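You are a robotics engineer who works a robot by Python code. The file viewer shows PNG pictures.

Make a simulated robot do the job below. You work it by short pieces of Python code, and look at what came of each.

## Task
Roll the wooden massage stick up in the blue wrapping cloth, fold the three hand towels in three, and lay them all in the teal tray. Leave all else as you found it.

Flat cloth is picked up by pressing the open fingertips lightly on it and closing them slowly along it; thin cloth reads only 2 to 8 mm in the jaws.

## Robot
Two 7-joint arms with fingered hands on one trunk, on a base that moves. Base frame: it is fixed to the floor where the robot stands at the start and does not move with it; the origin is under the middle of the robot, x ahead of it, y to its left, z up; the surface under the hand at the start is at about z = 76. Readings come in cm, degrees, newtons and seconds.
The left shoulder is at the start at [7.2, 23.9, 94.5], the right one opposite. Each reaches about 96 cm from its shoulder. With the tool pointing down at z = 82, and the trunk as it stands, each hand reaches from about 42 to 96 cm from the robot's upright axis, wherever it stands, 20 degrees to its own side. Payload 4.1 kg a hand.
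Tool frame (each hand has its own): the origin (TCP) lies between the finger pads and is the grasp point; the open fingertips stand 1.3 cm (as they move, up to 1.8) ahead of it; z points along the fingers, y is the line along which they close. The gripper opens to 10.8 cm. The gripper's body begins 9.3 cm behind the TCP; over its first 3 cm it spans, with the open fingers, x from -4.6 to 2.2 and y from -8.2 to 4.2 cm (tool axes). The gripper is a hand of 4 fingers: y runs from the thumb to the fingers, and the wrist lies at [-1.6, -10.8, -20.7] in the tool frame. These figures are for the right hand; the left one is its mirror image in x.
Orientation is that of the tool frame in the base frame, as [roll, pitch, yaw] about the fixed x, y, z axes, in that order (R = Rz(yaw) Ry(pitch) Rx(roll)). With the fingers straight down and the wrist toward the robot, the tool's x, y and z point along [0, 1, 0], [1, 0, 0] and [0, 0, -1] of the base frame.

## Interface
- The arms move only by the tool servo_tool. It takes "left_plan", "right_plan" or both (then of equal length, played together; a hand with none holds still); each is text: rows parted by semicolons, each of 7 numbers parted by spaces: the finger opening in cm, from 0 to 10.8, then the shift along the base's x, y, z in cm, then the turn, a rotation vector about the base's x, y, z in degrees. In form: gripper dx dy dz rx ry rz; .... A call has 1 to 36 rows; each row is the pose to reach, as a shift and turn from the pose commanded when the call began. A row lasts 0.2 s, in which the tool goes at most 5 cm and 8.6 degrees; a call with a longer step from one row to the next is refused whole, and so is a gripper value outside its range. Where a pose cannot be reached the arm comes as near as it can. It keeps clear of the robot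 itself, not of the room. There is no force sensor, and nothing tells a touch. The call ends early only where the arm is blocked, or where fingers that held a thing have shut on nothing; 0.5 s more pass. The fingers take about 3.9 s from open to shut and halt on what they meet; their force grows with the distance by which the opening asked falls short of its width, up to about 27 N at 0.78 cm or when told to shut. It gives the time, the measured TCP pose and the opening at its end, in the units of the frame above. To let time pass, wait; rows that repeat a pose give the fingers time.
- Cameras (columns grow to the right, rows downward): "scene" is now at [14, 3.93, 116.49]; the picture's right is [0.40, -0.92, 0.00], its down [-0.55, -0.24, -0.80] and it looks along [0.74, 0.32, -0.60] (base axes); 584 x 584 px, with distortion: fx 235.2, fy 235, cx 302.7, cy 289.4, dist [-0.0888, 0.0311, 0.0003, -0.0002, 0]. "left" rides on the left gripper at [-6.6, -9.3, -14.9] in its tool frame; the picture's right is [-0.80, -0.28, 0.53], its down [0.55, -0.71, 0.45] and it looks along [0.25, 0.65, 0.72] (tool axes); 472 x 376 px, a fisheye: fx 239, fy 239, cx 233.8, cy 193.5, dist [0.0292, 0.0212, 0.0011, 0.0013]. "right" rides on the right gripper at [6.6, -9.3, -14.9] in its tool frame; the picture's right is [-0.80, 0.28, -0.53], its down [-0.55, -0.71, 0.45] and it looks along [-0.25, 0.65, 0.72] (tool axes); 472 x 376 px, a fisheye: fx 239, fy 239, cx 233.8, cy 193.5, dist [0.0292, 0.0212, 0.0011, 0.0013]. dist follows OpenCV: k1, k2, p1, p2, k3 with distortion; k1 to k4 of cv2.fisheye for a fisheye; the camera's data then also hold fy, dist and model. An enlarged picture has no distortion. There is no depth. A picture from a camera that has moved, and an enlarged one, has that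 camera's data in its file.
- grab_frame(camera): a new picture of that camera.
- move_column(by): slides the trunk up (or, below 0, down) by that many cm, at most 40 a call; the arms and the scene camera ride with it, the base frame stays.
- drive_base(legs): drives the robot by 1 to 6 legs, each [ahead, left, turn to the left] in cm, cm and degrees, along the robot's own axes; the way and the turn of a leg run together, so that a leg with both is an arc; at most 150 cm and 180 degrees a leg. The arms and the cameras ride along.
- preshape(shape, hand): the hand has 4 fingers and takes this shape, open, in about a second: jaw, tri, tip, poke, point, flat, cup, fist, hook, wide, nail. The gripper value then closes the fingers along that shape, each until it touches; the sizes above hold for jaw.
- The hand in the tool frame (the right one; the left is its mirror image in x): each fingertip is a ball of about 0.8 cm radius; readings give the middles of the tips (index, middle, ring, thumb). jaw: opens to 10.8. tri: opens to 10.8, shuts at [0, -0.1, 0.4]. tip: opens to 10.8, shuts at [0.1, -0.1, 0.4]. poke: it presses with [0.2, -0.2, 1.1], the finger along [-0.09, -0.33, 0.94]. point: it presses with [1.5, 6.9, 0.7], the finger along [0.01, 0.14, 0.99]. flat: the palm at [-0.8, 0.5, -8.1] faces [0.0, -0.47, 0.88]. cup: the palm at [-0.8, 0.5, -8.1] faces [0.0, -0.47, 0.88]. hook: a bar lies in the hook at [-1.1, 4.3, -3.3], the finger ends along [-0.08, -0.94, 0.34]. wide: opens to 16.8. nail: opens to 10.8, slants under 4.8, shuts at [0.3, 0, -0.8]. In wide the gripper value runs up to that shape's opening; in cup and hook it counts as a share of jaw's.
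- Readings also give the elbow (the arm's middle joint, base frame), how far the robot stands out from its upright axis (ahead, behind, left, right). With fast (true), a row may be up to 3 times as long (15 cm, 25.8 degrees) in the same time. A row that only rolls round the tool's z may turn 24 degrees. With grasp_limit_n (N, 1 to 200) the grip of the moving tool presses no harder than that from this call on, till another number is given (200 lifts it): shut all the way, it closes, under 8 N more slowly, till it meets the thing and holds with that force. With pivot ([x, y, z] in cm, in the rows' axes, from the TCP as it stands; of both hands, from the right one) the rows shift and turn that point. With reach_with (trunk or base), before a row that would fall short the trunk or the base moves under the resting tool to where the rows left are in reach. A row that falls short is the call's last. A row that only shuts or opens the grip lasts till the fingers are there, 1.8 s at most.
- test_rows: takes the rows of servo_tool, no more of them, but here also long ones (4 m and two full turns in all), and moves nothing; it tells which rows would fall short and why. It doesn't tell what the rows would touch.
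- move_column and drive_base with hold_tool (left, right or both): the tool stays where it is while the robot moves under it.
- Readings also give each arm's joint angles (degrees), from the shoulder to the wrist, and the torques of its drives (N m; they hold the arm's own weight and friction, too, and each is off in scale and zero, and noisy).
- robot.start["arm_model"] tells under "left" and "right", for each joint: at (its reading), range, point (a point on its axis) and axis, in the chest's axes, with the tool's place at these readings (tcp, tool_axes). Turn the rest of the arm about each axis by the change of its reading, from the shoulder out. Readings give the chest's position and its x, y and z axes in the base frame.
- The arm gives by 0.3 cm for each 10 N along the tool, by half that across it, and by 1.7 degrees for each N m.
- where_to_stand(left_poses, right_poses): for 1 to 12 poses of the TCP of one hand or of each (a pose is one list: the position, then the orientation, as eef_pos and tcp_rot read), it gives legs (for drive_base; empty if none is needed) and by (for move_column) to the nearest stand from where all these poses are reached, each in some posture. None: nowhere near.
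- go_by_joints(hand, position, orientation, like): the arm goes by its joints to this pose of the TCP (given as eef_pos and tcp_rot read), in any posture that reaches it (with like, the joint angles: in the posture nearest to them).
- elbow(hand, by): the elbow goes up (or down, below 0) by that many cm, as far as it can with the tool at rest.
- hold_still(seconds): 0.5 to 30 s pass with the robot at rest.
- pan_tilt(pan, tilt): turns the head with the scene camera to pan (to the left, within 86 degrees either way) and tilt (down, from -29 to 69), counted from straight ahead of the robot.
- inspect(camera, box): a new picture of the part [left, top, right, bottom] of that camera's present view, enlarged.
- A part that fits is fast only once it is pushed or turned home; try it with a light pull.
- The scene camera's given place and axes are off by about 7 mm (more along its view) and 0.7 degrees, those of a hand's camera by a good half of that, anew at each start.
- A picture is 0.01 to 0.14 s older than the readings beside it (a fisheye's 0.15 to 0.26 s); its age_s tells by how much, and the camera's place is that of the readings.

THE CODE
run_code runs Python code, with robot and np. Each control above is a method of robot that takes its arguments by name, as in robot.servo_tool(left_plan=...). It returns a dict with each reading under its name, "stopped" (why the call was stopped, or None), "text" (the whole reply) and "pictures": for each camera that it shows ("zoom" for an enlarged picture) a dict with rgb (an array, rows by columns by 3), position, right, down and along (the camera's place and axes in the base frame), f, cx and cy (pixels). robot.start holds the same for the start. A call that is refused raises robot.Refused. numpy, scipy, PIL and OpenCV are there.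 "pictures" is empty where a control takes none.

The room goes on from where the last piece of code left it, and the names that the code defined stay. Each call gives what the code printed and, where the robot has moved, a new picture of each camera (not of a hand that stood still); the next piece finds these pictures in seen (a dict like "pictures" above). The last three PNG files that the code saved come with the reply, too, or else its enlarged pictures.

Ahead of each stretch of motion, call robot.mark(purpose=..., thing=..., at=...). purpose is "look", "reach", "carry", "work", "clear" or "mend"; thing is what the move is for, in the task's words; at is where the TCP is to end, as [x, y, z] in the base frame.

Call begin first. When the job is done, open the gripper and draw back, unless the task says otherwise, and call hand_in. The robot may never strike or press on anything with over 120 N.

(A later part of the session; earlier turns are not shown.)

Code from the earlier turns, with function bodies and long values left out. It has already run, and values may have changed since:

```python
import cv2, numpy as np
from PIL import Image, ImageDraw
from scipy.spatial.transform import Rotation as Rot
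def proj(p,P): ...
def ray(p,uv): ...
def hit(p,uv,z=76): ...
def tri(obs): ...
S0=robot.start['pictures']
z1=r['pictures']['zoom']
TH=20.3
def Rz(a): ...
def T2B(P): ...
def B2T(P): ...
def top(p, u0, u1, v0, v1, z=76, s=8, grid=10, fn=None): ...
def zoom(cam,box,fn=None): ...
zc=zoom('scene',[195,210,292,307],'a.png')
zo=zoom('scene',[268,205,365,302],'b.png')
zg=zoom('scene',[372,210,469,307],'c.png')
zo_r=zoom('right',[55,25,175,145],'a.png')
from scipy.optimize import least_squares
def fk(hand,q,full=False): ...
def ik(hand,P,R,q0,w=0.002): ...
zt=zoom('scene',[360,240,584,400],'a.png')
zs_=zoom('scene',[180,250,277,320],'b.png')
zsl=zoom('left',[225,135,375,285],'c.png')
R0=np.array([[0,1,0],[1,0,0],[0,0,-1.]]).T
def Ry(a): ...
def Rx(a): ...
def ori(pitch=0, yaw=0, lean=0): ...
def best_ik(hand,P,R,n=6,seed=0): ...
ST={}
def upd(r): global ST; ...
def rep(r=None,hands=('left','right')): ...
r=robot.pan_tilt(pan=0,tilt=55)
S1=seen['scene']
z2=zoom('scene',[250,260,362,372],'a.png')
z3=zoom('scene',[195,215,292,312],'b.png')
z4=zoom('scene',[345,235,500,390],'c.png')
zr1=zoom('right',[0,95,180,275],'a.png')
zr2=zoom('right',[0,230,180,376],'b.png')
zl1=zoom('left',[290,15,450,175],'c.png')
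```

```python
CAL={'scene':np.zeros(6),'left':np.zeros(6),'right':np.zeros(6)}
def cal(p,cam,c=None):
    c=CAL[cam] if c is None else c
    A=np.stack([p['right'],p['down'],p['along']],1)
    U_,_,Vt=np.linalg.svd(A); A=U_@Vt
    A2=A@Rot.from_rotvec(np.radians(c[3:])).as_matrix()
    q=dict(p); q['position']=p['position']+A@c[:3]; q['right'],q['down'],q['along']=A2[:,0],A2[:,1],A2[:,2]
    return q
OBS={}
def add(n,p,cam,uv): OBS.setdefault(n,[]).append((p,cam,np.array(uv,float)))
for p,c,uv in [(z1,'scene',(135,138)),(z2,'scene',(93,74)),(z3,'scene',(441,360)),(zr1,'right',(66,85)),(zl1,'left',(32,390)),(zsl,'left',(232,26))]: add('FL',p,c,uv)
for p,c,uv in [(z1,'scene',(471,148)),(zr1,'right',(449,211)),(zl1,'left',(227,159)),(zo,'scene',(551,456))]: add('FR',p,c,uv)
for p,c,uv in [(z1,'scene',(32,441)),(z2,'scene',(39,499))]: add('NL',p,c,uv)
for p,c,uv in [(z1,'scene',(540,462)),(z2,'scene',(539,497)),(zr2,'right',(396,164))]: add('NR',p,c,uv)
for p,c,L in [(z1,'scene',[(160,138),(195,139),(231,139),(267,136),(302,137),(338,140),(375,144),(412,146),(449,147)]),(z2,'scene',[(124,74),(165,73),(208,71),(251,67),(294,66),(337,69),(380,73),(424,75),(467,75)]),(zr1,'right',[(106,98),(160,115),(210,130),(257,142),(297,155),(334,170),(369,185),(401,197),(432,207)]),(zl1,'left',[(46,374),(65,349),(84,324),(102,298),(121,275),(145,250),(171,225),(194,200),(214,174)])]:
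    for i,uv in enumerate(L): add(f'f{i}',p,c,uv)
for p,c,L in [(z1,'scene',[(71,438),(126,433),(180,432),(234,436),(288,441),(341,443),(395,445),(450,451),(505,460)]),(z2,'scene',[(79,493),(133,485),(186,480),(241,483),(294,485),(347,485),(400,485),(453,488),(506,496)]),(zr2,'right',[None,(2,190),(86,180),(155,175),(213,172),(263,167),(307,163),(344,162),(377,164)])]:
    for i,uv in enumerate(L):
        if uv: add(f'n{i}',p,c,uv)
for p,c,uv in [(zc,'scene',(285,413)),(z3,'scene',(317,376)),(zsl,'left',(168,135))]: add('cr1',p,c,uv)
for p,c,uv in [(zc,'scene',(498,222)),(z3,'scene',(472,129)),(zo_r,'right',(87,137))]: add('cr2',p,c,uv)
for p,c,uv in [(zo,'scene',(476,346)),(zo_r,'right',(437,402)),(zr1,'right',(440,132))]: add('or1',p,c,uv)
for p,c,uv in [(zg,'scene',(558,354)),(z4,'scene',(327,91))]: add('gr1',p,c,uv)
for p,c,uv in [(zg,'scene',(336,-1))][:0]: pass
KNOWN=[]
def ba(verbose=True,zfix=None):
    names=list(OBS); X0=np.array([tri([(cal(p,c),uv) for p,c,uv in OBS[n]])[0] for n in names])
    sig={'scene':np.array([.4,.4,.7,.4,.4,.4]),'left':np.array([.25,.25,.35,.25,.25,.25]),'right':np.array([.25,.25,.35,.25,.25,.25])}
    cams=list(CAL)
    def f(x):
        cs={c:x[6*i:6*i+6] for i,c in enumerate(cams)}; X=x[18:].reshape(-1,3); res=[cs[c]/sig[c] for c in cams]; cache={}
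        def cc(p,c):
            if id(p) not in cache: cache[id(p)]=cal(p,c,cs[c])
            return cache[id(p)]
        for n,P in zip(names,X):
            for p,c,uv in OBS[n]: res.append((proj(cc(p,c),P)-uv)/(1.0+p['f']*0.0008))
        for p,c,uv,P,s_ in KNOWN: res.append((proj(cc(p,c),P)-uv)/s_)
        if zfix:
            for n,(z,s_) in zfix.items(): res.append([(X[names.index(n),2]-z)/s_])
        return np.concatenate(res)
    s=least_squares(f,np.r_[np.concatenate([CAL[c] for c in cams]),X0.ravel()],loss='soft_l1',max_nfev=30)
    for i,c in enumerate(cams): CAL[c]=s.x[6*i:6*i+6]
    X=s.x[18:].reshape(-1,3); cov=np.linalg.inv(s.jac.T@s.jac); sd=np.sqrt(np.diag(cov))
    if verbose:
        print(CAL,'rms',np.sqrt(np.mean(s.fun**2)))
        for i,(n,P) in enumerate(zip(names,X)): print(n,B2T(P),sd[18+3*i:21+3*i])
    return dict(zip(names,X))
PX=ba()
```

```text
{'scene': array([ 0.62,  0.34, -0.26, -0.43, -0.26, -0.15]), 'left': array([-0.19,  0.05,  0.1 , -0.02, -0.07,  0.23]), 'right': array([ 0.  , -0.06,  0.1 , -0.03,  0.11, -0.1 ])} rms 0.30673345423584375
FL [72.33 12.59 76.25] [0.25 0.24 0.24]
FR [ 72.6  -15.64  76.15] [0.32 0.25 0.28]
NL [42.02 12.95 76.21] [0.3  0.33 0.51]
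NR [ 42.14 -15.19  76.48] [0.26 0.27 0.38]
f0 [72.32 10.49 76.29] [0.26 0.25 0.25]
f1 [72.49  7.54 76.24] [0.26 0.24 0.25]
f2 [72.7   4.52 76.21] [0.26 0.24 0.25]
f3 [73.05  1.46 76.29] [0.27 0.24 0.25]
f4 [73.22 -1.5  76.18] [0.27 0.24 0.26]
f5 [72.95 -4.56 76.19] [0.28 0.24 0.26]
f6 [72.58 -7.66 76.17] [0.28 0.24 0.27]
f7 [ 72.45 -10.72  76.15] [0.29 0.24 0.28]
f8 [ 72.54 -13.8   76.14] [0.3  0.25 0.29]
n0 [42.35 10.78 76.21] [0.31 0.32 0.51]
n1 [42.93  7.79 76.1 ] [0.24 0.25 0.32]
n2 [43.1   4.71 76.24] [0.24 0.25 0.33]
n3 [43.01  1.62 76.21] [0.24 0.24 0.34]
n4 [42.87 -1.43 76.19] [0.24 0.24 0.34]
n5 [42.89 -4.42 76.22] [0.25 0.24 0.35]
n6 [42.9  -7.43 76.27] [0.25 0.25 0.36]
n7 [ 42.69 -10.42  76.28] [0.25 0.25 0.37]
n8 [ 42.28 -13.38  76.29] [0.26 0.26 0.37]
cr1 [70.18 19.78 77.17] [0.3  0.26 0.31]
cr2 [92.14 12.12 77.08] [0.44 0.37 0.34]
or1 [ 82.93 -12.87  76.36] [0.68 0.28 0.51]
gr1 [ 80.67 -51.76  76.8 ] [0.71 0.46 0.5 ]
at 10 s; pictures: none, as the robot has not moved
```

```python
zl2=zoom('left',[225,135,375,285])
def C(p,cam): return cal(p,cam)
a=top(C(z3,'scene'),60,72,8,38,z=77.5,s=30,grid=2); b=top(C(zl2,'left'),60,72,8,38,z=77.5,s=30,grid=2); c=top(C(zs_,'scene'),60,72,8,38,z=77.5,s=30,grid=2)
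def vstack(ims,fn=None):
    o=Image.new('RGB',(max(i.size[0] for i in ims),sum(i.size[1] for i in ims))); y=0
    for i in ims: o.paste(i,(0,y)); y+=i.size[1]
    if fn: o.save(fn)
    return o
def hstack(ims,fn=None):
    ims=[Image.fromarray(i['rgb']) if isinstance(i,dict) else i for i in ims]
    o=Image.new('RGB',(sum(i.size[0] for i in ims),max(i.size[1] for i in ims))); x=0
    for i in ims: o.paste(i,(x,0)); x+=i.size[0]
    if fn: o.save(fn)
    return o
vstack([a,b,c],'a.png')
hstack([top(C(z4,'scene'),38,78,-58,-14,z=80,s=12,grid=2),top(C(zt,'scene'),38,78,-58,-14,z=80,s=12,grid=2)],'b.png')
hstack([top(C(S0['right'],'right'),38,78,-58,-14,z=80,s=12,grid=2),top(C(z4,'scene'),38,78,-58,-14,z=76.4,s=12,grid=2)],'c.png')
```

```text
at 10 s; pictures: a.png, b.png, c.png
```

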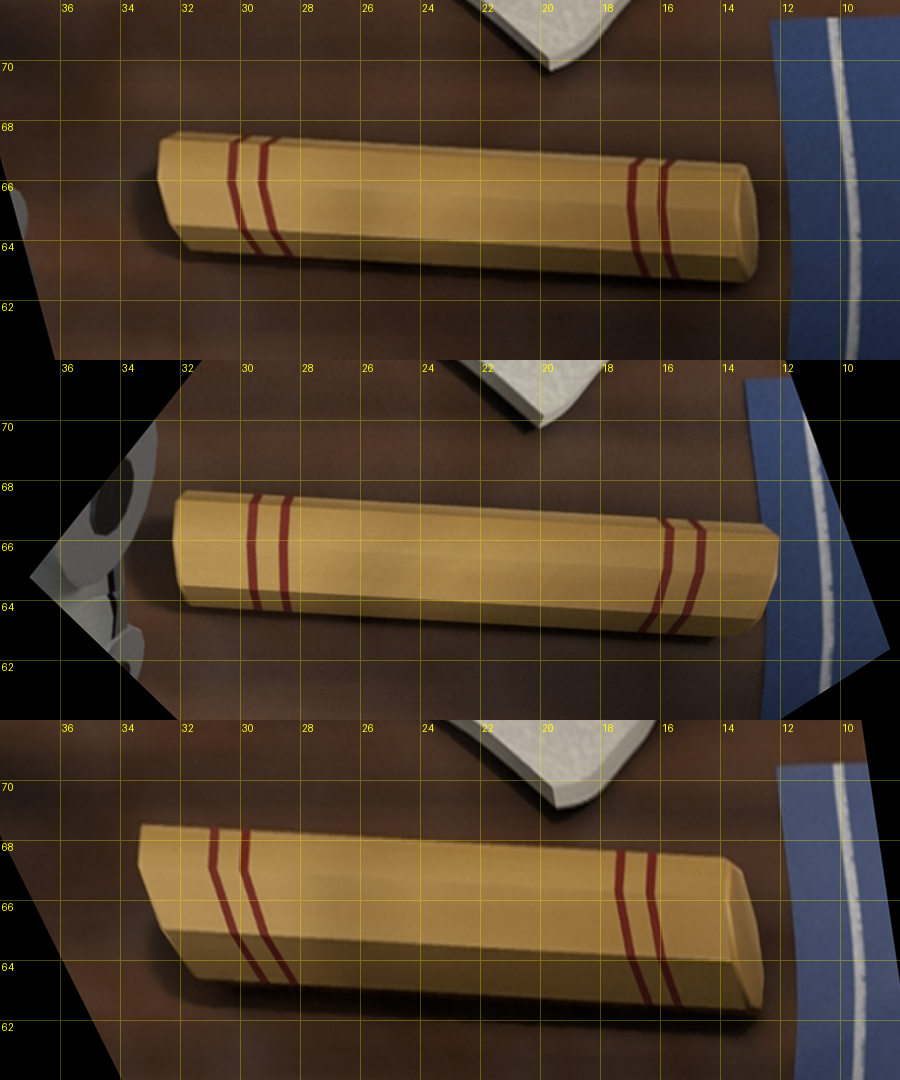

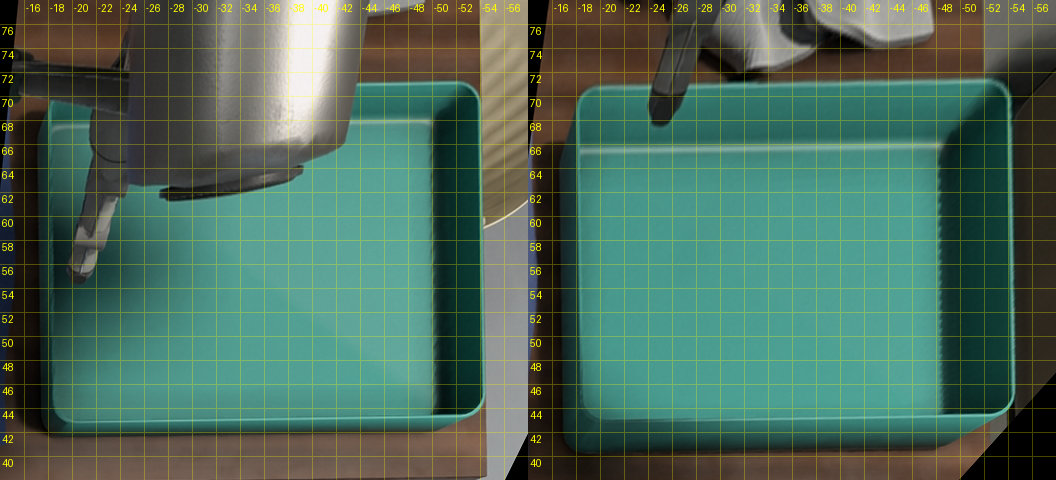

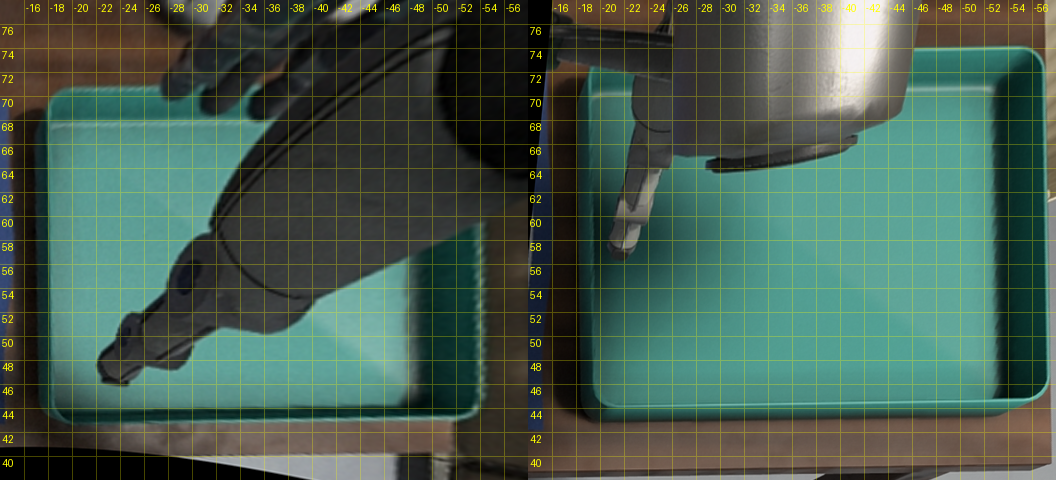

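```python
def chest():
    return np.array(ST['chest position']),np.array(ST['chest axes']).T
def toC(Pt,Rt):
    c,A=chest(); return A.T@(T2B(Pt)-c),A.T@Rz(TH)@Rt
def ikT(hand,Pt,Rt,q0=None):
    P,R=toC(Pt,Rt); q,e=ik(hand,P,R,np.array(ST[hand+'_joint angles']) if q0 is None else np.array(q0,float))
    c,A=chest(); p,r,pts=fk(hand,q,True)
    return q.round(0),round(e,2),B2T(c+A@pts[3]).round(0)
def poseT(hand):
    return B2T(ST[hand+'_eef_pos']), Rz(-TH)@Rot.from_euler('xyz',ST[hand+'_tcp_rot'],degrees=True).as_matrix()
def eul(Rt): return Rot.from_matrix(Rz(TH)@Rt).as_euler('xyz',degrees=True).round(2).tolist()
for nm,P,R in [('farcorner',(71,-12.5,78),ori(0,0)),('p30',(57,-12.5,78),ori(30,0)),('flat',(55,-7,78),ori(25,10)),('flatnear',(38,-7,78),ori(25,10)),('tray',(50,-45,80),ori(0,0)),('grey',(81,-50,79),ori(0,-20)),('near',(45,-12,78),ori(0,15))]:
    print(nm,'now',ikT('right',P,R),'\n      mirror',ikT('right',P,R,[10,45,-20,128,35,-78,25]),'\n      mirror2',ikT('right',P,R,[10,45,-20,128,-35,-78,-25]))
```

```text
farcorner now (array([  70.,   42.,  -92.,   90., -143.,   55.,  -93.]), 0.0, array([ 50., -40., 118.])) 
      mirror (array([ 24.,  17., -38.,  96.,   2., -77.,  46.]), 0.0, array([ 33., -32.,  91.])) 
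      mirror2 (array([ 18.,  -2., -17.,  93., -11., -76.,  23.]), 0.0, array([ 29., -21.,  89.]))
p30 now (array([  90.,    4., -144.,  115., -161.,  100.,  -11.]), 0.84, array([ 53., -14., 120.])) 
      mirror (array([-12.,  13., -38., 110., -49., -44.,  59.]), 0.0, array([  8., -30.,  87.])) 
      mirror2 (array([-22., -15., -21., 112., -32., -29.,  14.]), 0.0, array([  4., -13.,  89.]))
flat now (array([  95.,   -3., -144.,  117., -161.,   93.,  -11.]), 1.02, array([ 52.,  -9., 123.])) 
      mirror (array([-12.,   9., -41., 113., -36., -46.,  40.]), 0.0, array([  8., -28.,  86.])) 
      mirror2 (array([-20.,  -6., -31., 115., -28., -40.,  15.]), 0.0, array([  4., -18.,  88.]))
flatnear now (array([  87.,  -20., -144.,  125., -149.,  112.,    1.]), 2.2, array([ 45.,  -1., 115.])) 
      mirror (array([-24.,  26., -60., 122., -63., -51.,  69.]), 0.0, array([ -1., -38.,  91.])) 
      mirror2 (array([-46.,   2., -42., 123., -50., -25.,  32.]), 0.0, array([-12., -20.,  96.]))
tray now (array([  45.,   93.,  -88.,  118., -161.,   30.,  -94.]), 0.0, array([ 25., -61., 127.])) 
      mirror (array([-19.,  44.,  -2., 126.,  28., -63.,  23.]), 0.0, array([  5., -50.,  97.])) 
      mirror2 (array([-13.,  21.,  13., 126.,  26., -79.,  -1.]), 0.0, array([  8., -38.,  89.]))
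grey now (array([  54.,   59.,  -73.,   50., -110.,   33., -144.]), 0.0, array([ 41., -51., 115.])) 
      mirror (array([ 31.,  38., -21.,  67.,  25., -57.,  35.]), 0.0, array([ 36., -45., 100.])) 
      mirror2 (array([ 33.,  21.,   9.,  63.,   7., -63.,  13.]), 0.0, array([ 39., -36.,  97.]))
near now (array([ 101.,    2., -144.,  131., -161.,   74.,  -12.]), 1.43, array([ 52., -10., 127.])) 
      mirror (array([ -8.,  24., -48., 133., -11., -79.,  36.]), 0.0, array([ 11., -37.,  88.])) 
      mirror2 (array([-18.,   3., -34., 132., -13., -78.,  10.]), 0.0, array([  4., -24.,  87.]))
at 10 s; pictures: none, as the robot has not moved
```

```python
from scipy.interpolate import PchipInterpolator, CubicHermiteSpline
def angs(Rt):
    y,l,p=Rot.from_matrix(Rt@R0.T).as_euler('ZXY',degrees=True); return np.array([-p,y,l])
CMD={}
def sync(h,g=None):
    P,R=poseT(h); CMD[h]=np.r_[P,angs(R),CMD[h][6] if g is None else g]
def path(h,keys,ease=True):
    # keys: (row,[u,v,z],[pitch,yaw,lean],grip); None keeps the last value
    ts=[0]; K=[CMD[h].copy()]
    for t,P,A,g in keys:
        k=K[-1].copy()
        if P is not None: k[:3]=P
        if A is not None: k[3:6]=A
        if g is not None: k[6]=g
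        ts.append(t); K.append(k)
    ts=np.array(ts,float); K=np.array(K)
    d=PchipInterpolator(ts,K).derivative()(ts)
    if ease: d[0]*=0.3; d[-1]*=0.3
    X=CubicHermiteSpline(ts,K,d)(np.arange(1,ts[-1]+1))
    X[:,6]=np.interp(np.arange(1,ts[-1]+1),ts,K[:,6])
    return X
def rows(h,X,c=None):
    c=CMD[h] if c is None else c; Rc=ori(*c[3:6]); out=[]
    for x in X:
        d=T2B(x[:3]-c[:3]); rv=T2B(Rot.from_matrix(ori(*x[3:6])@Rc.T).as_rotvec(degrees=True))
        out.append(' '.join(f'{a:.3f}' for a in [np.clip(x[6],0,16.8),*d,*rv]))
    return '; '.join(out)
def steps(h,X):
    Y=np.vstack([CMD[h],X]); d=np.linalg.norm(np.diff(Y[:,:3],axis=0),axis=1).max()
    a=max(np.degrees(Rot.from_matrix(ori(*Y[i+1,3:6])@ori(*Y[i,3:6]).T).magnitude()) for i in range(len(X)))
    return round(d,2),round(a,2)
def mk(left=None,right=None):
    P={h:(k if isinstance(k,np.ndarray) else path(h,k)) for h,k in (('left',left),('right',right)) if k is not None}
    n=max(len(x) for x in P.values())
    return {h:np.vstack([x]+[x[-1:]]*(n-len(x))) for h,x in P.items()}
def test(left=None,right=None):
    P=mk(left,right); n=len(next(iter(P.values())))
    print('rows',n,{h:steps(h,x) for h,x in P.items()})
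    idx=np.unique(np.linspace(0,n-1,min(n,36)).round().astype(int))
    print(robot.test_rows(**{h+'_plan':rows(h,x[idx]) for h,x in P.items()})['text'][:900])
def go(left=None,right=None,quiet=False,**kw):
    P=mk(left,right); n=len(next(iter(P.values())))
    for i in range(0,n,36):
        r=robot.servo_tool(**{h+'_plan':rows(h,x[i:i+36]) for h,x in P.items()},**kw); upd(r)
        if r['stopped']:
            for h,x in P.items(): sync(h,x[i:i+36][-1,6])
            print('STOPPED',r['text'][:700]); break
        for h,x in P.items(): CMD[h]=x[i:i+36][-1].copy()
    if not quiet: short(list(P))
    return r
def tipsT(h):
    P,R=poseT(h); return P+np.array(ST[h+'_fingertips'])@R.T
def short(hands=('left','right')):
    for h in hands:
        P,R=poseT(h)
        print(f"t {ST['time']} {h} P",P,'A',angs(R).round(1),'err',P-CMD[h][:3],'w',ST[h+'_width'],'cmd',round(CMD[h][6],2),'q',np.round(ST[h+'_joint angles']).astype(int),'tq',np.array(ST[h+'_joint torques']))
        print('     tool tips',ST[h+'_fingertips'],'tip z',(tipsT(h)[:,2]-0.8))
def mark(purpose,thing,P): robot.mark(purpose=purpose,thing=thing,at=[round(float(a),1) for a in T2B(P)])
Pr=np.array([66,-19,90.]); q,e,el=ikT('right',Pr,ori(0,0),[10,45,-20,128,35,-78,25]); print(q,e,el)
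mark('reach','blue wrapping cloth',Pr)
r=robot.go_by_joints(hand='right',position=T2B(Pr).round(2).tolist(),orientation=eul(ori(0,0)),like=[float(a) for a in q]); rep(r)
CMD['left']=np.zeros(7); CMD['right']=np.zeros(7); sync('left',10.8); sync('right',10.8); print(CMD)
```

```text
[ 23.  28. -31. 121.  12. -95.  45.] 0.0 [ 32. -39.  94.]
t 15.0 stopped None | base [6.4, 2.44, 20.2] chest [6.89, 2.64, 124.26]
left T [60.95 28.76 88.66] rot [-179.9, -0.1, 90.2] w 10.76 jaw q [10.3, 45.7, -20.4, 128.7, 35.0, -77.6, 24.9] elb [23. 50. 98.]
    tips [[-0.88, 6.24, 0.4], [1.1, 6.26, 0.39], [2.85, 6.22, 0.04], [0.76, -6.14, 0.27]] tq [11.77, 10.07, 5.86, 6.51, -1.37, 0.72, 0.04]
right T [ 66.   -18.97  90.03] rot [179.8, 0.1, 110.3] w 10.8 jaw q [22.6, 27.0, -30.4, 121.4, 11.7, -95.4, 44.2] elb [ 32. -39.  93.]
    tips [[0.93, 6.08, 0.42], [-1.0, 6.17, 0.37], [-2.78, 6.21, 0.02], [-0.71, -6.05, 0.21]] tq [15.68, 4.05, 5.86, 7.42, -1.11, 0.58, 0.04]
{'left': array([ 60.95,  28.76,  88.66,  -0.1 , -20.1 ,   0.1 ,  10.8 ]), 'right': array([ 66.  , -18.97,  90.03,   0.2 ,  -0.  ,  -0.1 ,  10.8 ])}
at 15 s; pictures: scene, right
```

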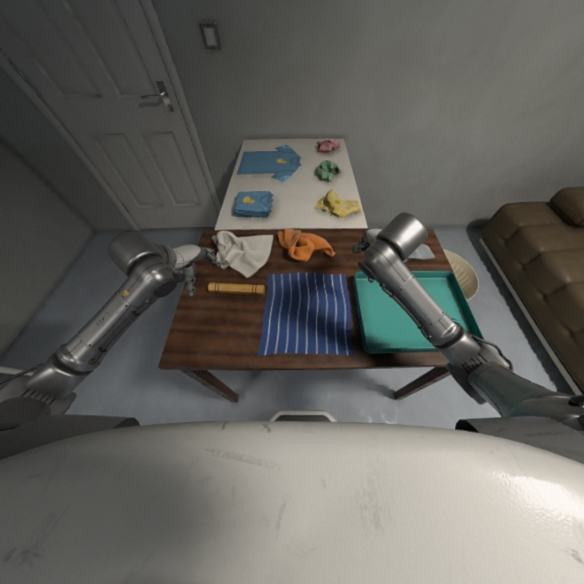

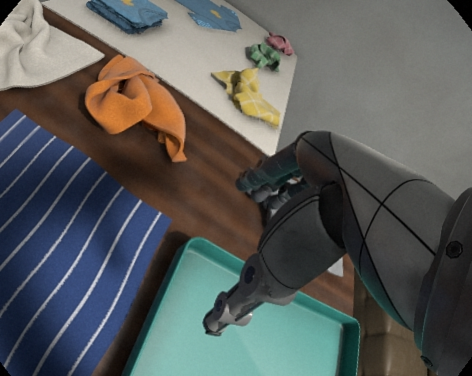

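```python
mark('reach','wooden massage stick',[65.1,22.5,78.3])
L=[(6,[65.0,22.7,83.5],[0,-4,0],7.5),(11,[65.1,22.5,78.4],[0,-3,0],5.4)]
Rr=[(11,[67,-18.5,89],[0,0,0],4.8)]
r=go(left=L,right=Rr)
za=zoom('left',[130,120,350,340],'a.png'); zb=zoom('scene',[190,235,300,345],'b.png')
```

```text
t 18.2 left P [65.01 22.5  78.49] A [-0.2 -3.2  0. ] err [-0.09  0.    0.09] w 5.38 cmd 5.4 q [ 12  29 -32 112   9 -75  40] tq [13.07  5.61  4.73  8.14 -1.55  0.62  0.05]
     tool tips [[-0.84, 3.4, 0.36], [1.0, 3.53, 0.36], [2.63, 3.48, 0.0], [0.27, -3.54, 0.33]] tip z [77.32 77.32 77.68 77.37]
t 18.2 right P [ 66.97 -18.55  88.98] A [-0.4 -0.  -0.1] err [-0.03 -0.05 -0.02] w 4.79 cmd 4.8 q [ 23  26 -31 119  12 -94  44] tq [15.79  3.99  6.13  7.84 -1.21  0.59  0.13]
     tool tips [[0.82, 3.21, 0.43], [-1.01, 3.14, 0.39], [-2.62, 3.25, 0.05], [-0.29, -3.25, 0.25]] tip z [87.73 87.77 88.11 87.95]
at 18 s; pictures: scene, right, left, a.png, b.png
```

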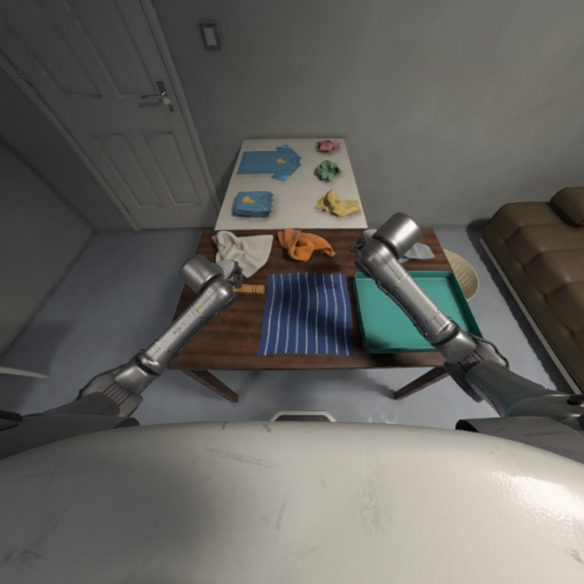

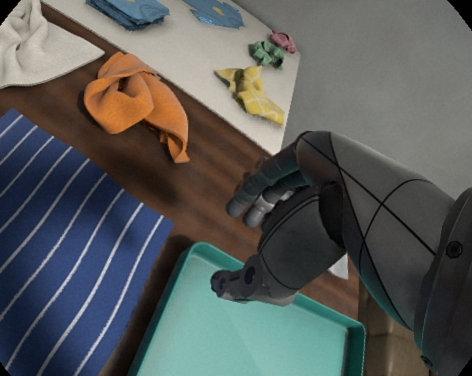

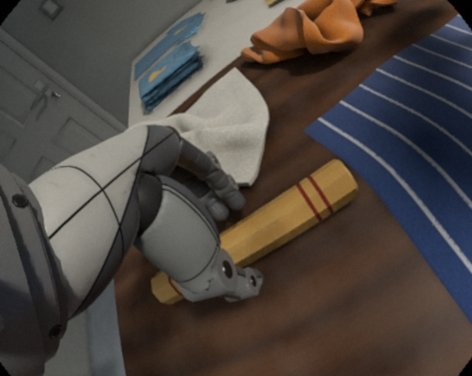

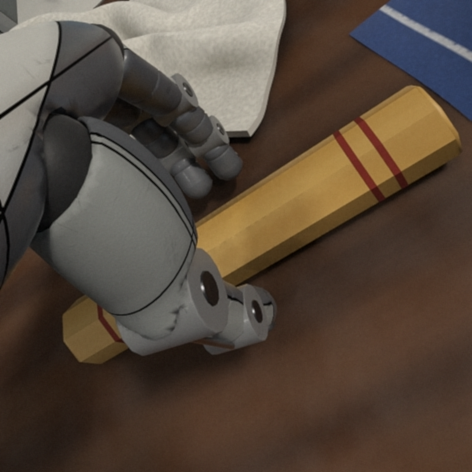

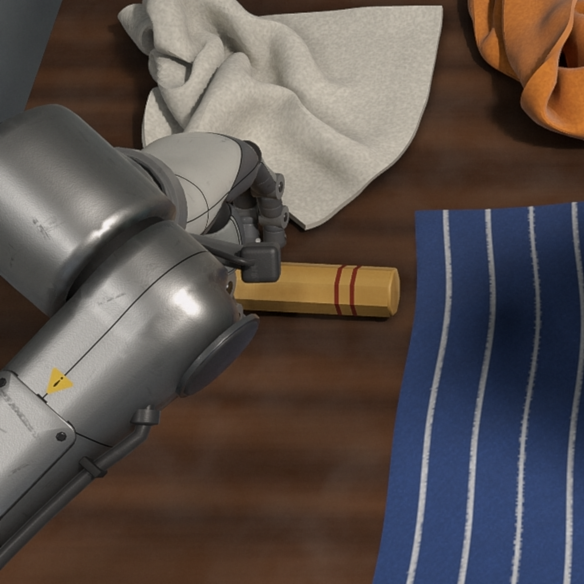

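```python
r=go(left=[(2,[65.15,22.5,77.75],None,4.4),(6,None,None,2.0),(7,None,None,2.0)],grasp_limit_n=14)
za=zoom('left',[130,120,370,360],'a.png')
```

```text
t 21.2 left P [65.06 22.46 77.85] A [-0.2 -3.2  0. ] err [-0.09 -0.04  0.1 ] w 2.77 cmd 2.0 q [ 12  29 -32 111   9 -74  40] tq [13.67  5.21  4.52  7.95 -1.58  0.72  0.09]
     tool tips [[-0.88, 2.16, 0.43], [1.0, 2.28, 0.38], [2.71, 2.14, -0.01], [0.07, -2.12, 0.23]] tip z [76.61 76.66 77.05 76.83]
at 21 s; pictures: scene, left, a.png
```

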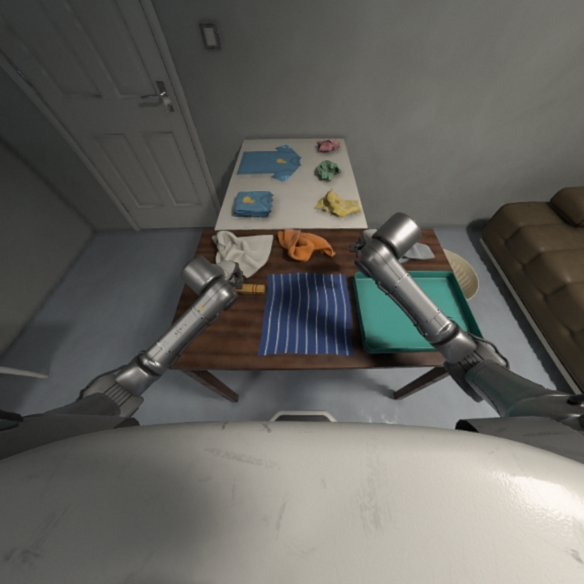

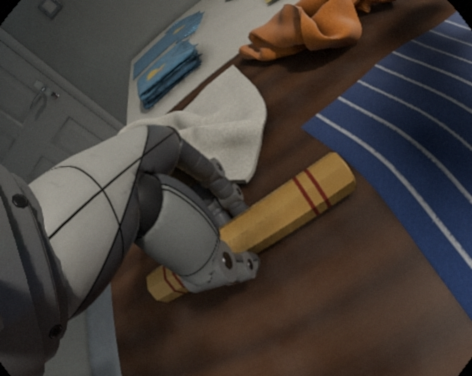

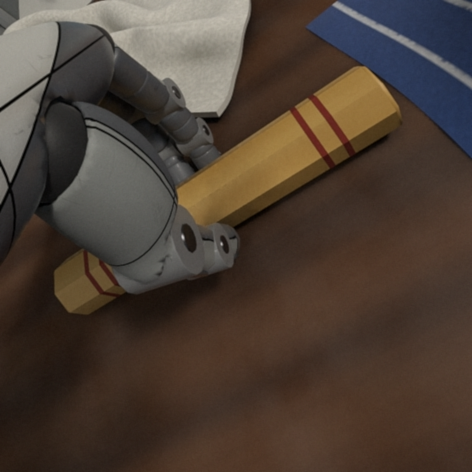

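```python
mark('carry','wooden massage stick',[61.2,-1.8,77.9])
L=[(3,[64.8,20.5,81.2],None,None),(8,[62.5,6,82.3],[0,-1,0],None),(12,[61.3,-1.5,80],[0,0,0],None),(15,[61.3,-1.8,77.9],[0,0,0],None)]
r=go(left=L)
za=zoom('left',[130,120,370,360],'a.png'); zb=zoom('scene',[245,255,365,375],'b.png')
```

```text
t 25.4 left P [61.18 -1.86 78.02] A [-0.2 -0.2 -0.2] err [-0.12 -0.06  0.12] w 2.81 cmd 2.0 q [ 26  12 -59 102  -6 -88  67] tq [15.1  -3.26  3.99  8.79 -1.84  0.49  0.05]
     tool tips [[-0.88, 2.16, 0.43], [1.0, 2.28, 0.38], [2.71, 2.14, -0.01], [0.07, -2.12, 0.23]] tip z [76.79 76.83 77.21 77.  ]
at 25 s; pictures: scene, left, a.png, b.png
```

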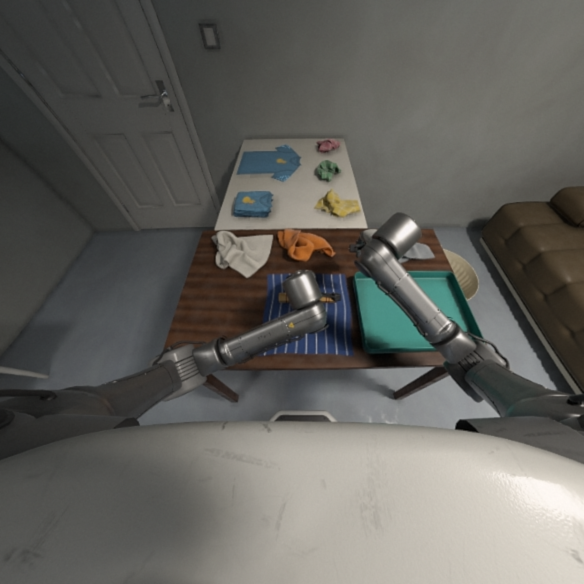

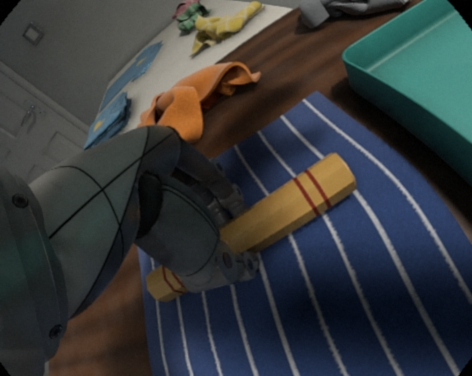

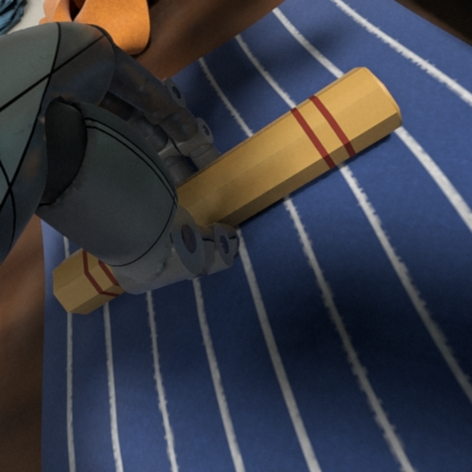

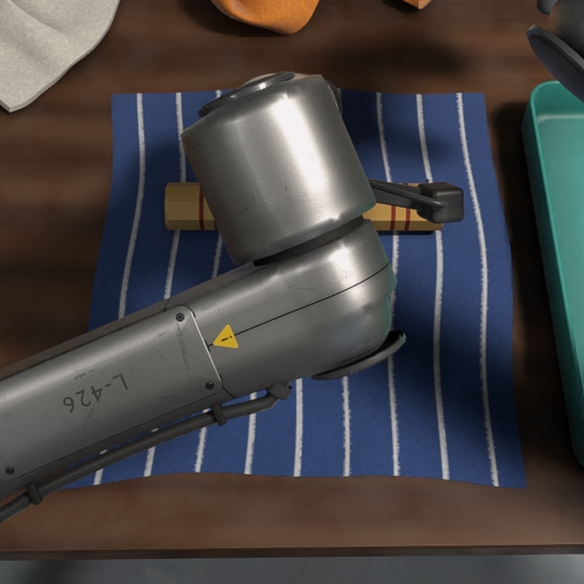

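```python
CMD['left'][:6]+=np.array([-0.09,-0.03,0.10,-0.2,-0.2,0])
CMD['right'][:6]+=np.array([-0.02,-0.03,-0.01,-0.3,0,0])
mark('clear','wooden massage stick',[61.2,-1.8,82])
r=go(left=[(4,None,None,4.4),(5,None,None,4.4),(8,[61.4,-1.6,82],None,4.4)],quiet=True)
mark('reach','blue wrapping cloth',[69.65,10.2,77.9])
L=[(5,[67.5,7.5,82.3],[1,0,0],3.4),(10,[69.65,10.2,77.9],[1.5,0,0],3.4)]
Rr=[(5,[69,-14.5,84],[1,0,0],3.4),(10,[69.8,-13.3,77.9],[1.5,0,0],3.4)]
r=go(left=L,right=Rr)
za=zoom('left',[150,150,330,330],'a.png'); zb=zoom('right',[140,150,320,330],'b.png'); zc_=zoom('scene',[245,235,375,365],'c.png')
```

```text
t 31.5 left P [69.66 10.18 77.86] A [ 1.4 -0.  -0.1] err [ 0.01 -0.02 -0.04] w 3.59 cmd 3.4 q [ 27  23 -49 100   3 -76  59] tq [17.77  1.7   5.16  7.34 -1.76  0.48  0.07]
     tool tips [[-0.81, 2.53, 0.4], [0.85, 2.5, 0.29], [2.64, 2.48, -0.03], [0.22, -2.52, 0.28]] tip z [76.72 76.83 77.15 76.72]
t 31.5 right P [ 69.76 -13.29  77.84] A [ 1.4 -0.   0.3] err [-0.04  0.01 -0.06] w 3.48 cmd 3.4 q [ 21  19 -38 100   1 -76  48] tq [15.99  2.23  5.69  8.95 -1.27  0.58  0.07]
     tool tips [[0.78, 2.47, 0.36], [-0.96, 2.52, 0.41], [-2.7, 2.52, -0.06], [-0.19, -2.55, 0.25]] tip z [76.74 76.69 77.15 76.73]
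at 32 s; pictures: scene, right, left, a.png, b.png, c.png
```

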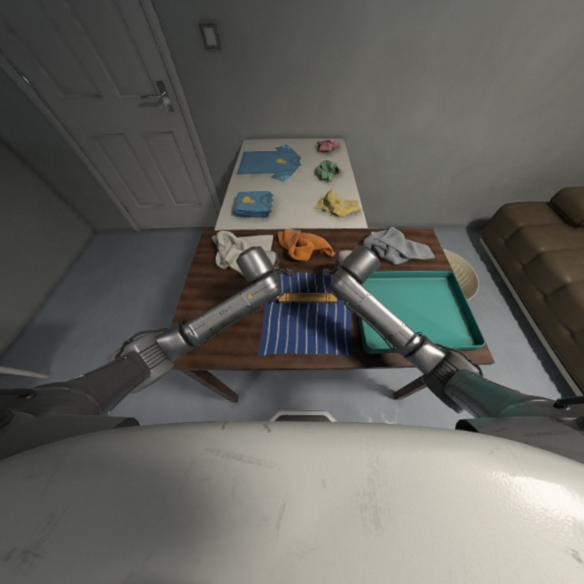

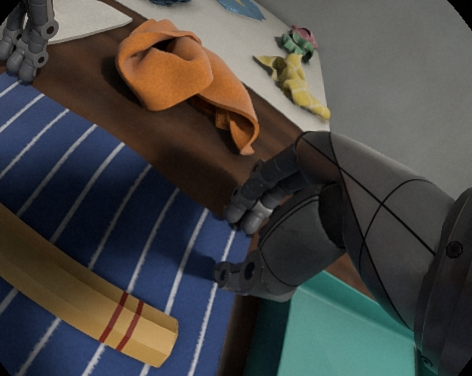

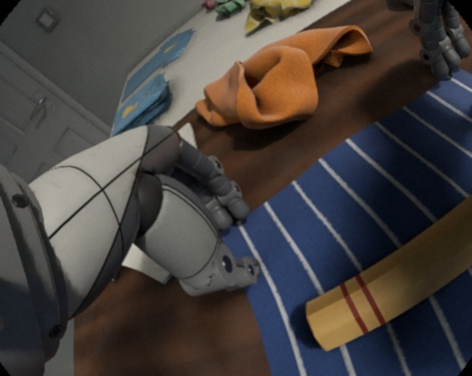

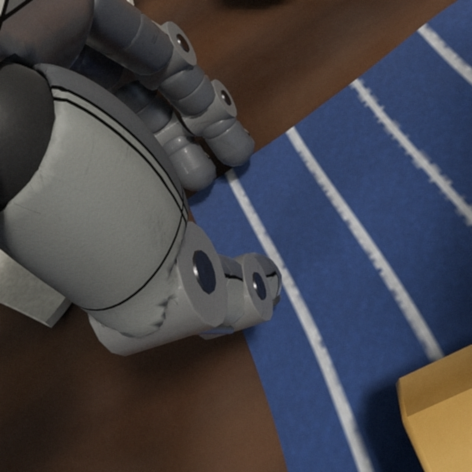

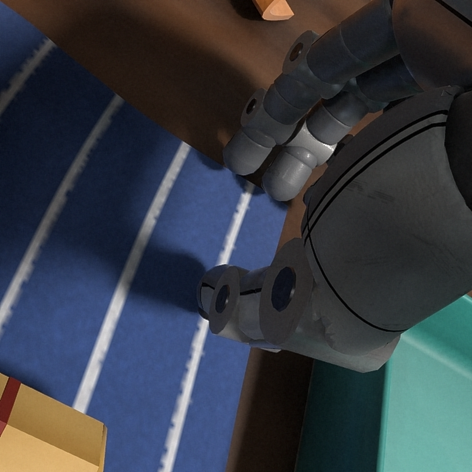

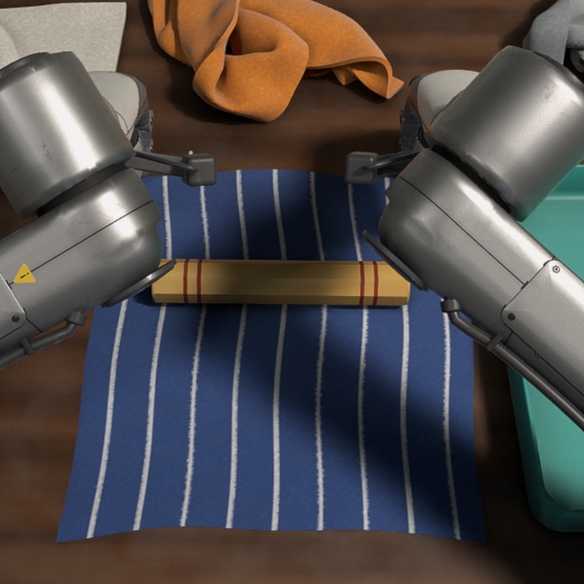

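```python
for n,uv in [('f0',(229,171)),('f1',(290,129)),('f2',(355,80)),('f3',(424,26))]: add(n,za,'left',uv)
for n,uv in [('f8',(251,181)),('f7',(188,145)),('f6',(120,96)),('f5',(50,40))]: add(n,zb,'right',uv)
PX=ba()
def overlay(p,cam,pts,fn=None,r=3):
    im=Image.fromarray(p['rgb']); d=ImageDraw.Draw(im)
    for i,uv in enumerate(proj(cal(p,cam),T2B(np.array(pts)))):
        d.ellipse([uv[0]-r,uv[1]-r,uv[0]+r,uv[1]+r],outline=(255,0,0)); d.text((uv[0]+4,uv[1]),str(i),fill=(255,255,0))
    if fn: im.save(fn)
    return im
tl=tipsT('left'); tr=tipsT('right')
hstack([overlay(za,'left',np.vstack([tl,np.c_[tl[:,:2],[76.15]*4]])),overlay(zb,'right',np.vstack([tr,np.c_[tr[:,:2],[76.15]*4]]))],'a.png')
zg2=zoom('scene',[350,195,447,292],'b.png'); zo2=zoom('scene',[260,200,357,297],'c.png')
```

```text
{'scene': array([ 0.78,  0.49, -0.43, -0.27, -0.25, -0.16]), 'left': array([-0.37,  0.11,  0.07,  0.13, -0.01,  0.22]), 'right': array([ 0.19, -0.12,  0.21, -0.  ,  0.15, -0.12])} rms 0.34800188842178137
FL [72.61 12.5  76.09] [0.15 0.19 0.22]
FR [ 72.75 -15.88  76.13] [0.27 0.21 0.26]
NL [42.08 12.84 76.05] [0.26 0.3  0.5 ]
NR [ 42.22 -15.46  76.28] [0.2  0.23 0.36]
f0 [72.6  10.39 76.15] [0.16 0.2  0.23]
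f1 [72.74  7.42 76.11] [0.17 0.2  0.23]
f2 [72.97  4.36 76.11] [0.18 0.19 0.24]
f3 [73.26  1.26 76.21] [0.19 0.19 0.24]
f4 [73.44 -1.69 76.09] [0.21 0.2  0.24]
f5 [73.13 -4.74 76.15] [0.19 0.2  0.23]
f6 [72.76 -7.88 76.11] [0.21 0.2  0.25]
f7 [ 72.62 -11.    76.07] [0.23 0.2  0.26]
f8 [ 72.71 -14.    76.13] [0.25 0.21 0.27]
n0 [42.42 10.66 76.04] [0.26 0.29 0.5 ]
n1 [43.01  7.66 75.92] [0.17 0.23 0.3 ]
n2 [43.18  4.57 76.06] [0.17 0.22 0.31]
n3 [43.09  1.46 76.03] [0.17 0.22 0.32]
n4 [42.96 -1.61 76.01] [0.18 0.22 0.33]
n5 [42.98 -4.62 76.02] [0.18 0.22 0.34]
n6 [42.98 -7.65 76.08] [0.19 0.22 0.35]
n7 [ 42.78 -10.65  76.09] [0.19 0.22 0.35]
n8 [ 42.36 -13.63  76.09] [0.2  0.23 0.36]
cr1 [70.48 19.75 76.99] [0.2  0.21 0.28]
cr2 [92.44 11.99 77.03] [0.38 0.33 0.33]
or1 [ 83.11 -13.1   76.38] [0.64 0.24 0.5 ]
gr1 [ 80.82 -52.12  76.83] [0.7  0.42 0.49]
at 32 s; pictures: a.png, b.png, c.png
```

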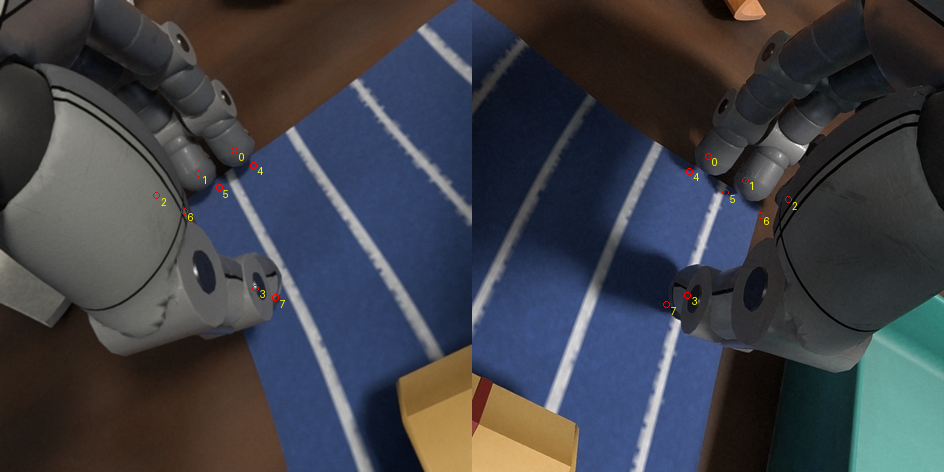

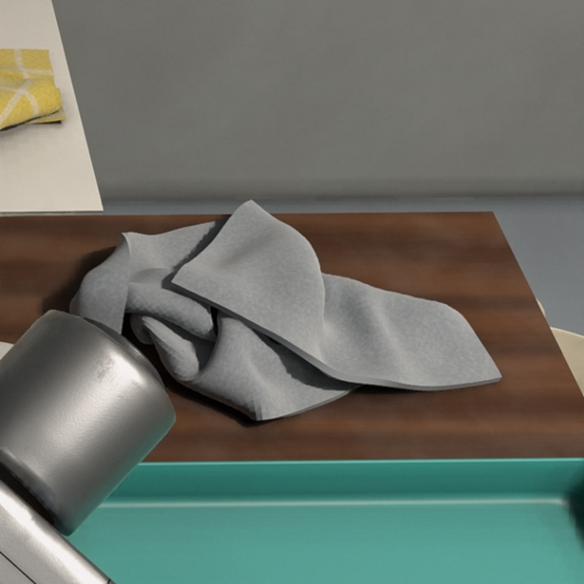

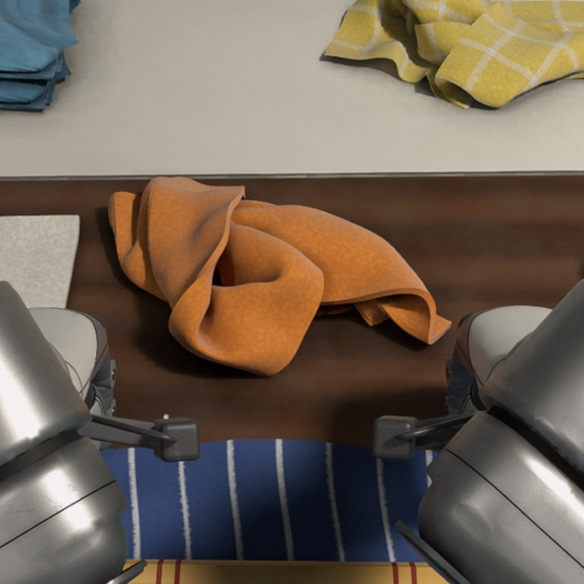

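```python
r=go(left=[(3,[69.75,10.1,77.1],None,None)],right=[(3,[69.85,-13.3,77.1],None,None)])
za=zoom('left',[150,150,330,330]); zb=zoom('right',[140,150,320,330]); hstack([za,zb],'a.png')
```

```text
t 32.6 left P [69.72 10.06 77.35] A [ 1.4 -0.  -0.1] err [-0.03 -0.04  0.25] w 3.6 cmd 3.4 q [ 27  23 -49  98   3 -76  59] tq [15.84  1.16  4.38  6.23 -1.01  0.44  0.01]
     tool tips [[-0.81, 2.53, 0.4], [0.85, 2.5, 0.29], [2.64, 2.48, -0.03], [0.22, -2.52, 0.28]] tip z [76.21 76.32 76.64 76.21]
t 32.6 right P [ 69.82 -13.3   77.35] A [ 1.4 -0.   0.3] err [-0.03  0.    0.25] w 3.5 cmd 3.4 q [ 21  19 -39  99   1 -75  48] tq [13.94  1.44  3.81  5.97 -0.57  0.38  0.06]
     tool tips [[0.78, 2.47, 0.36], [-0.96, 2.52, 0.41], [-2.7, 2.52, -0.06], [-0.19, -2.55, 0.25]] tip z [76.25 76.2  76.66 76.24]
at 33 s; pictures: scene, right, left, a.png
```

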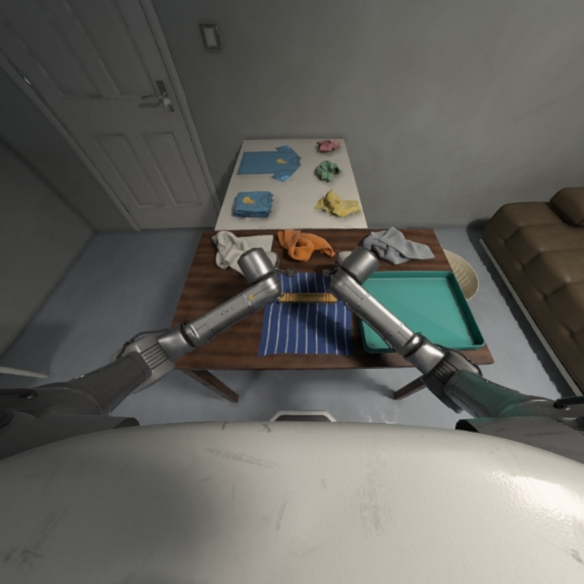

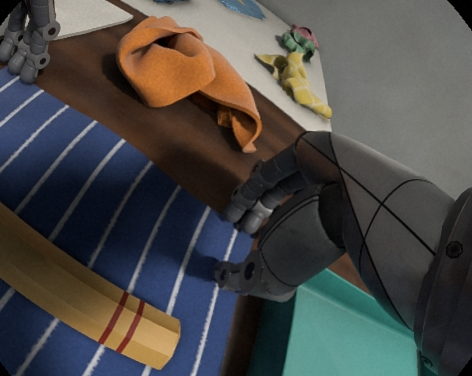

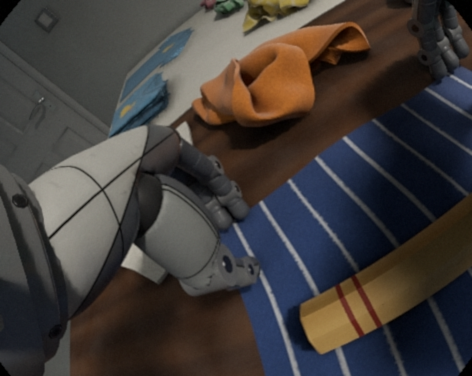

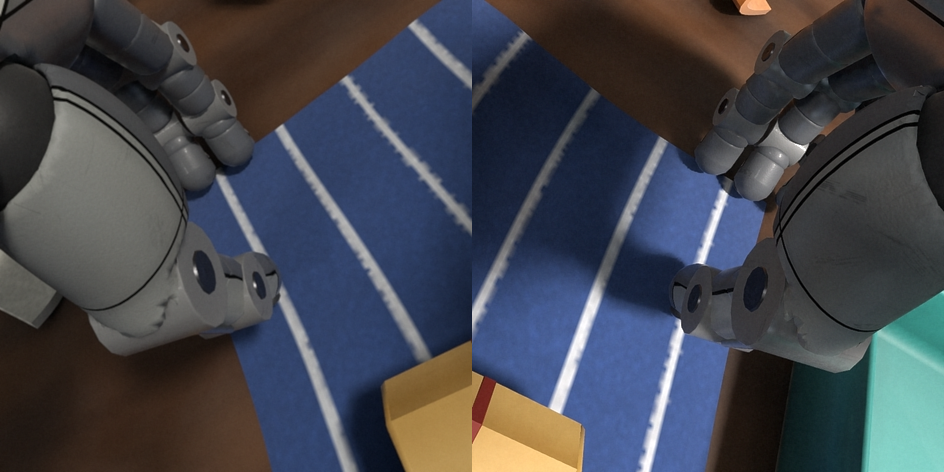

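```python
r=go(left=[(5,[69.75,10.1,77.17],None,1.7),(10,[69.75,10.1,77.2],None,0),(12,None,None,0)],right=[(5,[69.85,-13.3,77.17],None,1.7),(10,[69.85,-13.3,77.2],None,0),(12,None,None,0)],grasp_limit_n=200)
za=zoom('left',[150,150,330,330]); zb=zoom('right',[140,150,320,330]); hstack([za,zb],'a.png')
za=zoom('left',[372,10,472,130]); zb=zoom('right',[0,10,100,130]); hstack([za,zb],'b.png')
```

```text
STOPPED time: 38.0
left_eef_pos: [61.96, 33.5, 77.44]
left_tcp_rot: [178.4, 0.2, 110.3]
left_width: 0.0
left_shape: jaw
left_fingertips: [[-0.35, 1.4, 0.56], [1.09, -0.12, -0.15], [2.71, 0.25, -0.09], [-0.48, 0.85, -0.2]]
left_joint angles: [26.7, 22.8, -49.1, 98.8, 2.5, -75.6, 59.2]
left_joint torques: [14.99, 2.42, 4.38, 6.22, -1.51, 0.25, 0.02]
left_elbow: [19.8, 44.7, 93.1]
right_eef_pos: [70.22, 11.73, 77.41]
right_tcp_rot: [178.5, -0.4, 110.3]
right_width: 0.0
right_shape: jaw
right_fingertips: [[1.02, 1.29, 0.56], [-1.02, -0.07, -0.01], [-2.74, 0.22, 0.03], [0.36, 0.85, -0.32]]
right_joint angles: [21.1, 19.1, -38.5, 99.2, 0.7, -74.8, 47.7]
right_joint torques: [15.35, 2.22, 5.33, 8.28, -1.14
t 38.0 left P [69.73  9.92 77.44] A [ 1.6 -0.  -0.2] err [0. 0. 0.] w 0.0 cmd 0.0 q [ 27  23 -49  99   2 -76  59] tq [14.99  2.42  4.38  6.22 -1.51  0.25  0.02]
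     tool tips [[-0.35, 1.4, 0.56], [1.09, -0.12, -0.15], [2.71, 0.25, -0.09], [-0.48, 0.85, -0.2]] tip z [76.12 76.78 76.73 76.87]
t 38.0 right P [ 69.93 -13.36  77.41] A [ 1.5 -0.   0.4] err [0. 0. 0.] w 0.0 cmd 0.0 q [ 21  19 -38  99   1 -75  48] tq [15.35  2.22  5.33  8.28 -1.14  0.49  0.07]
     tool tips [[1.02, 1.29, 0.56], [-1.02, -0.07, -0.01], [-2.74, 0.22, 0.03], [0.36, 0.85, -0.32]] tip z [76.09 76.61 76.57 76.95]
at 38 s; pictures: scene, right, left, a.png, b.png
```

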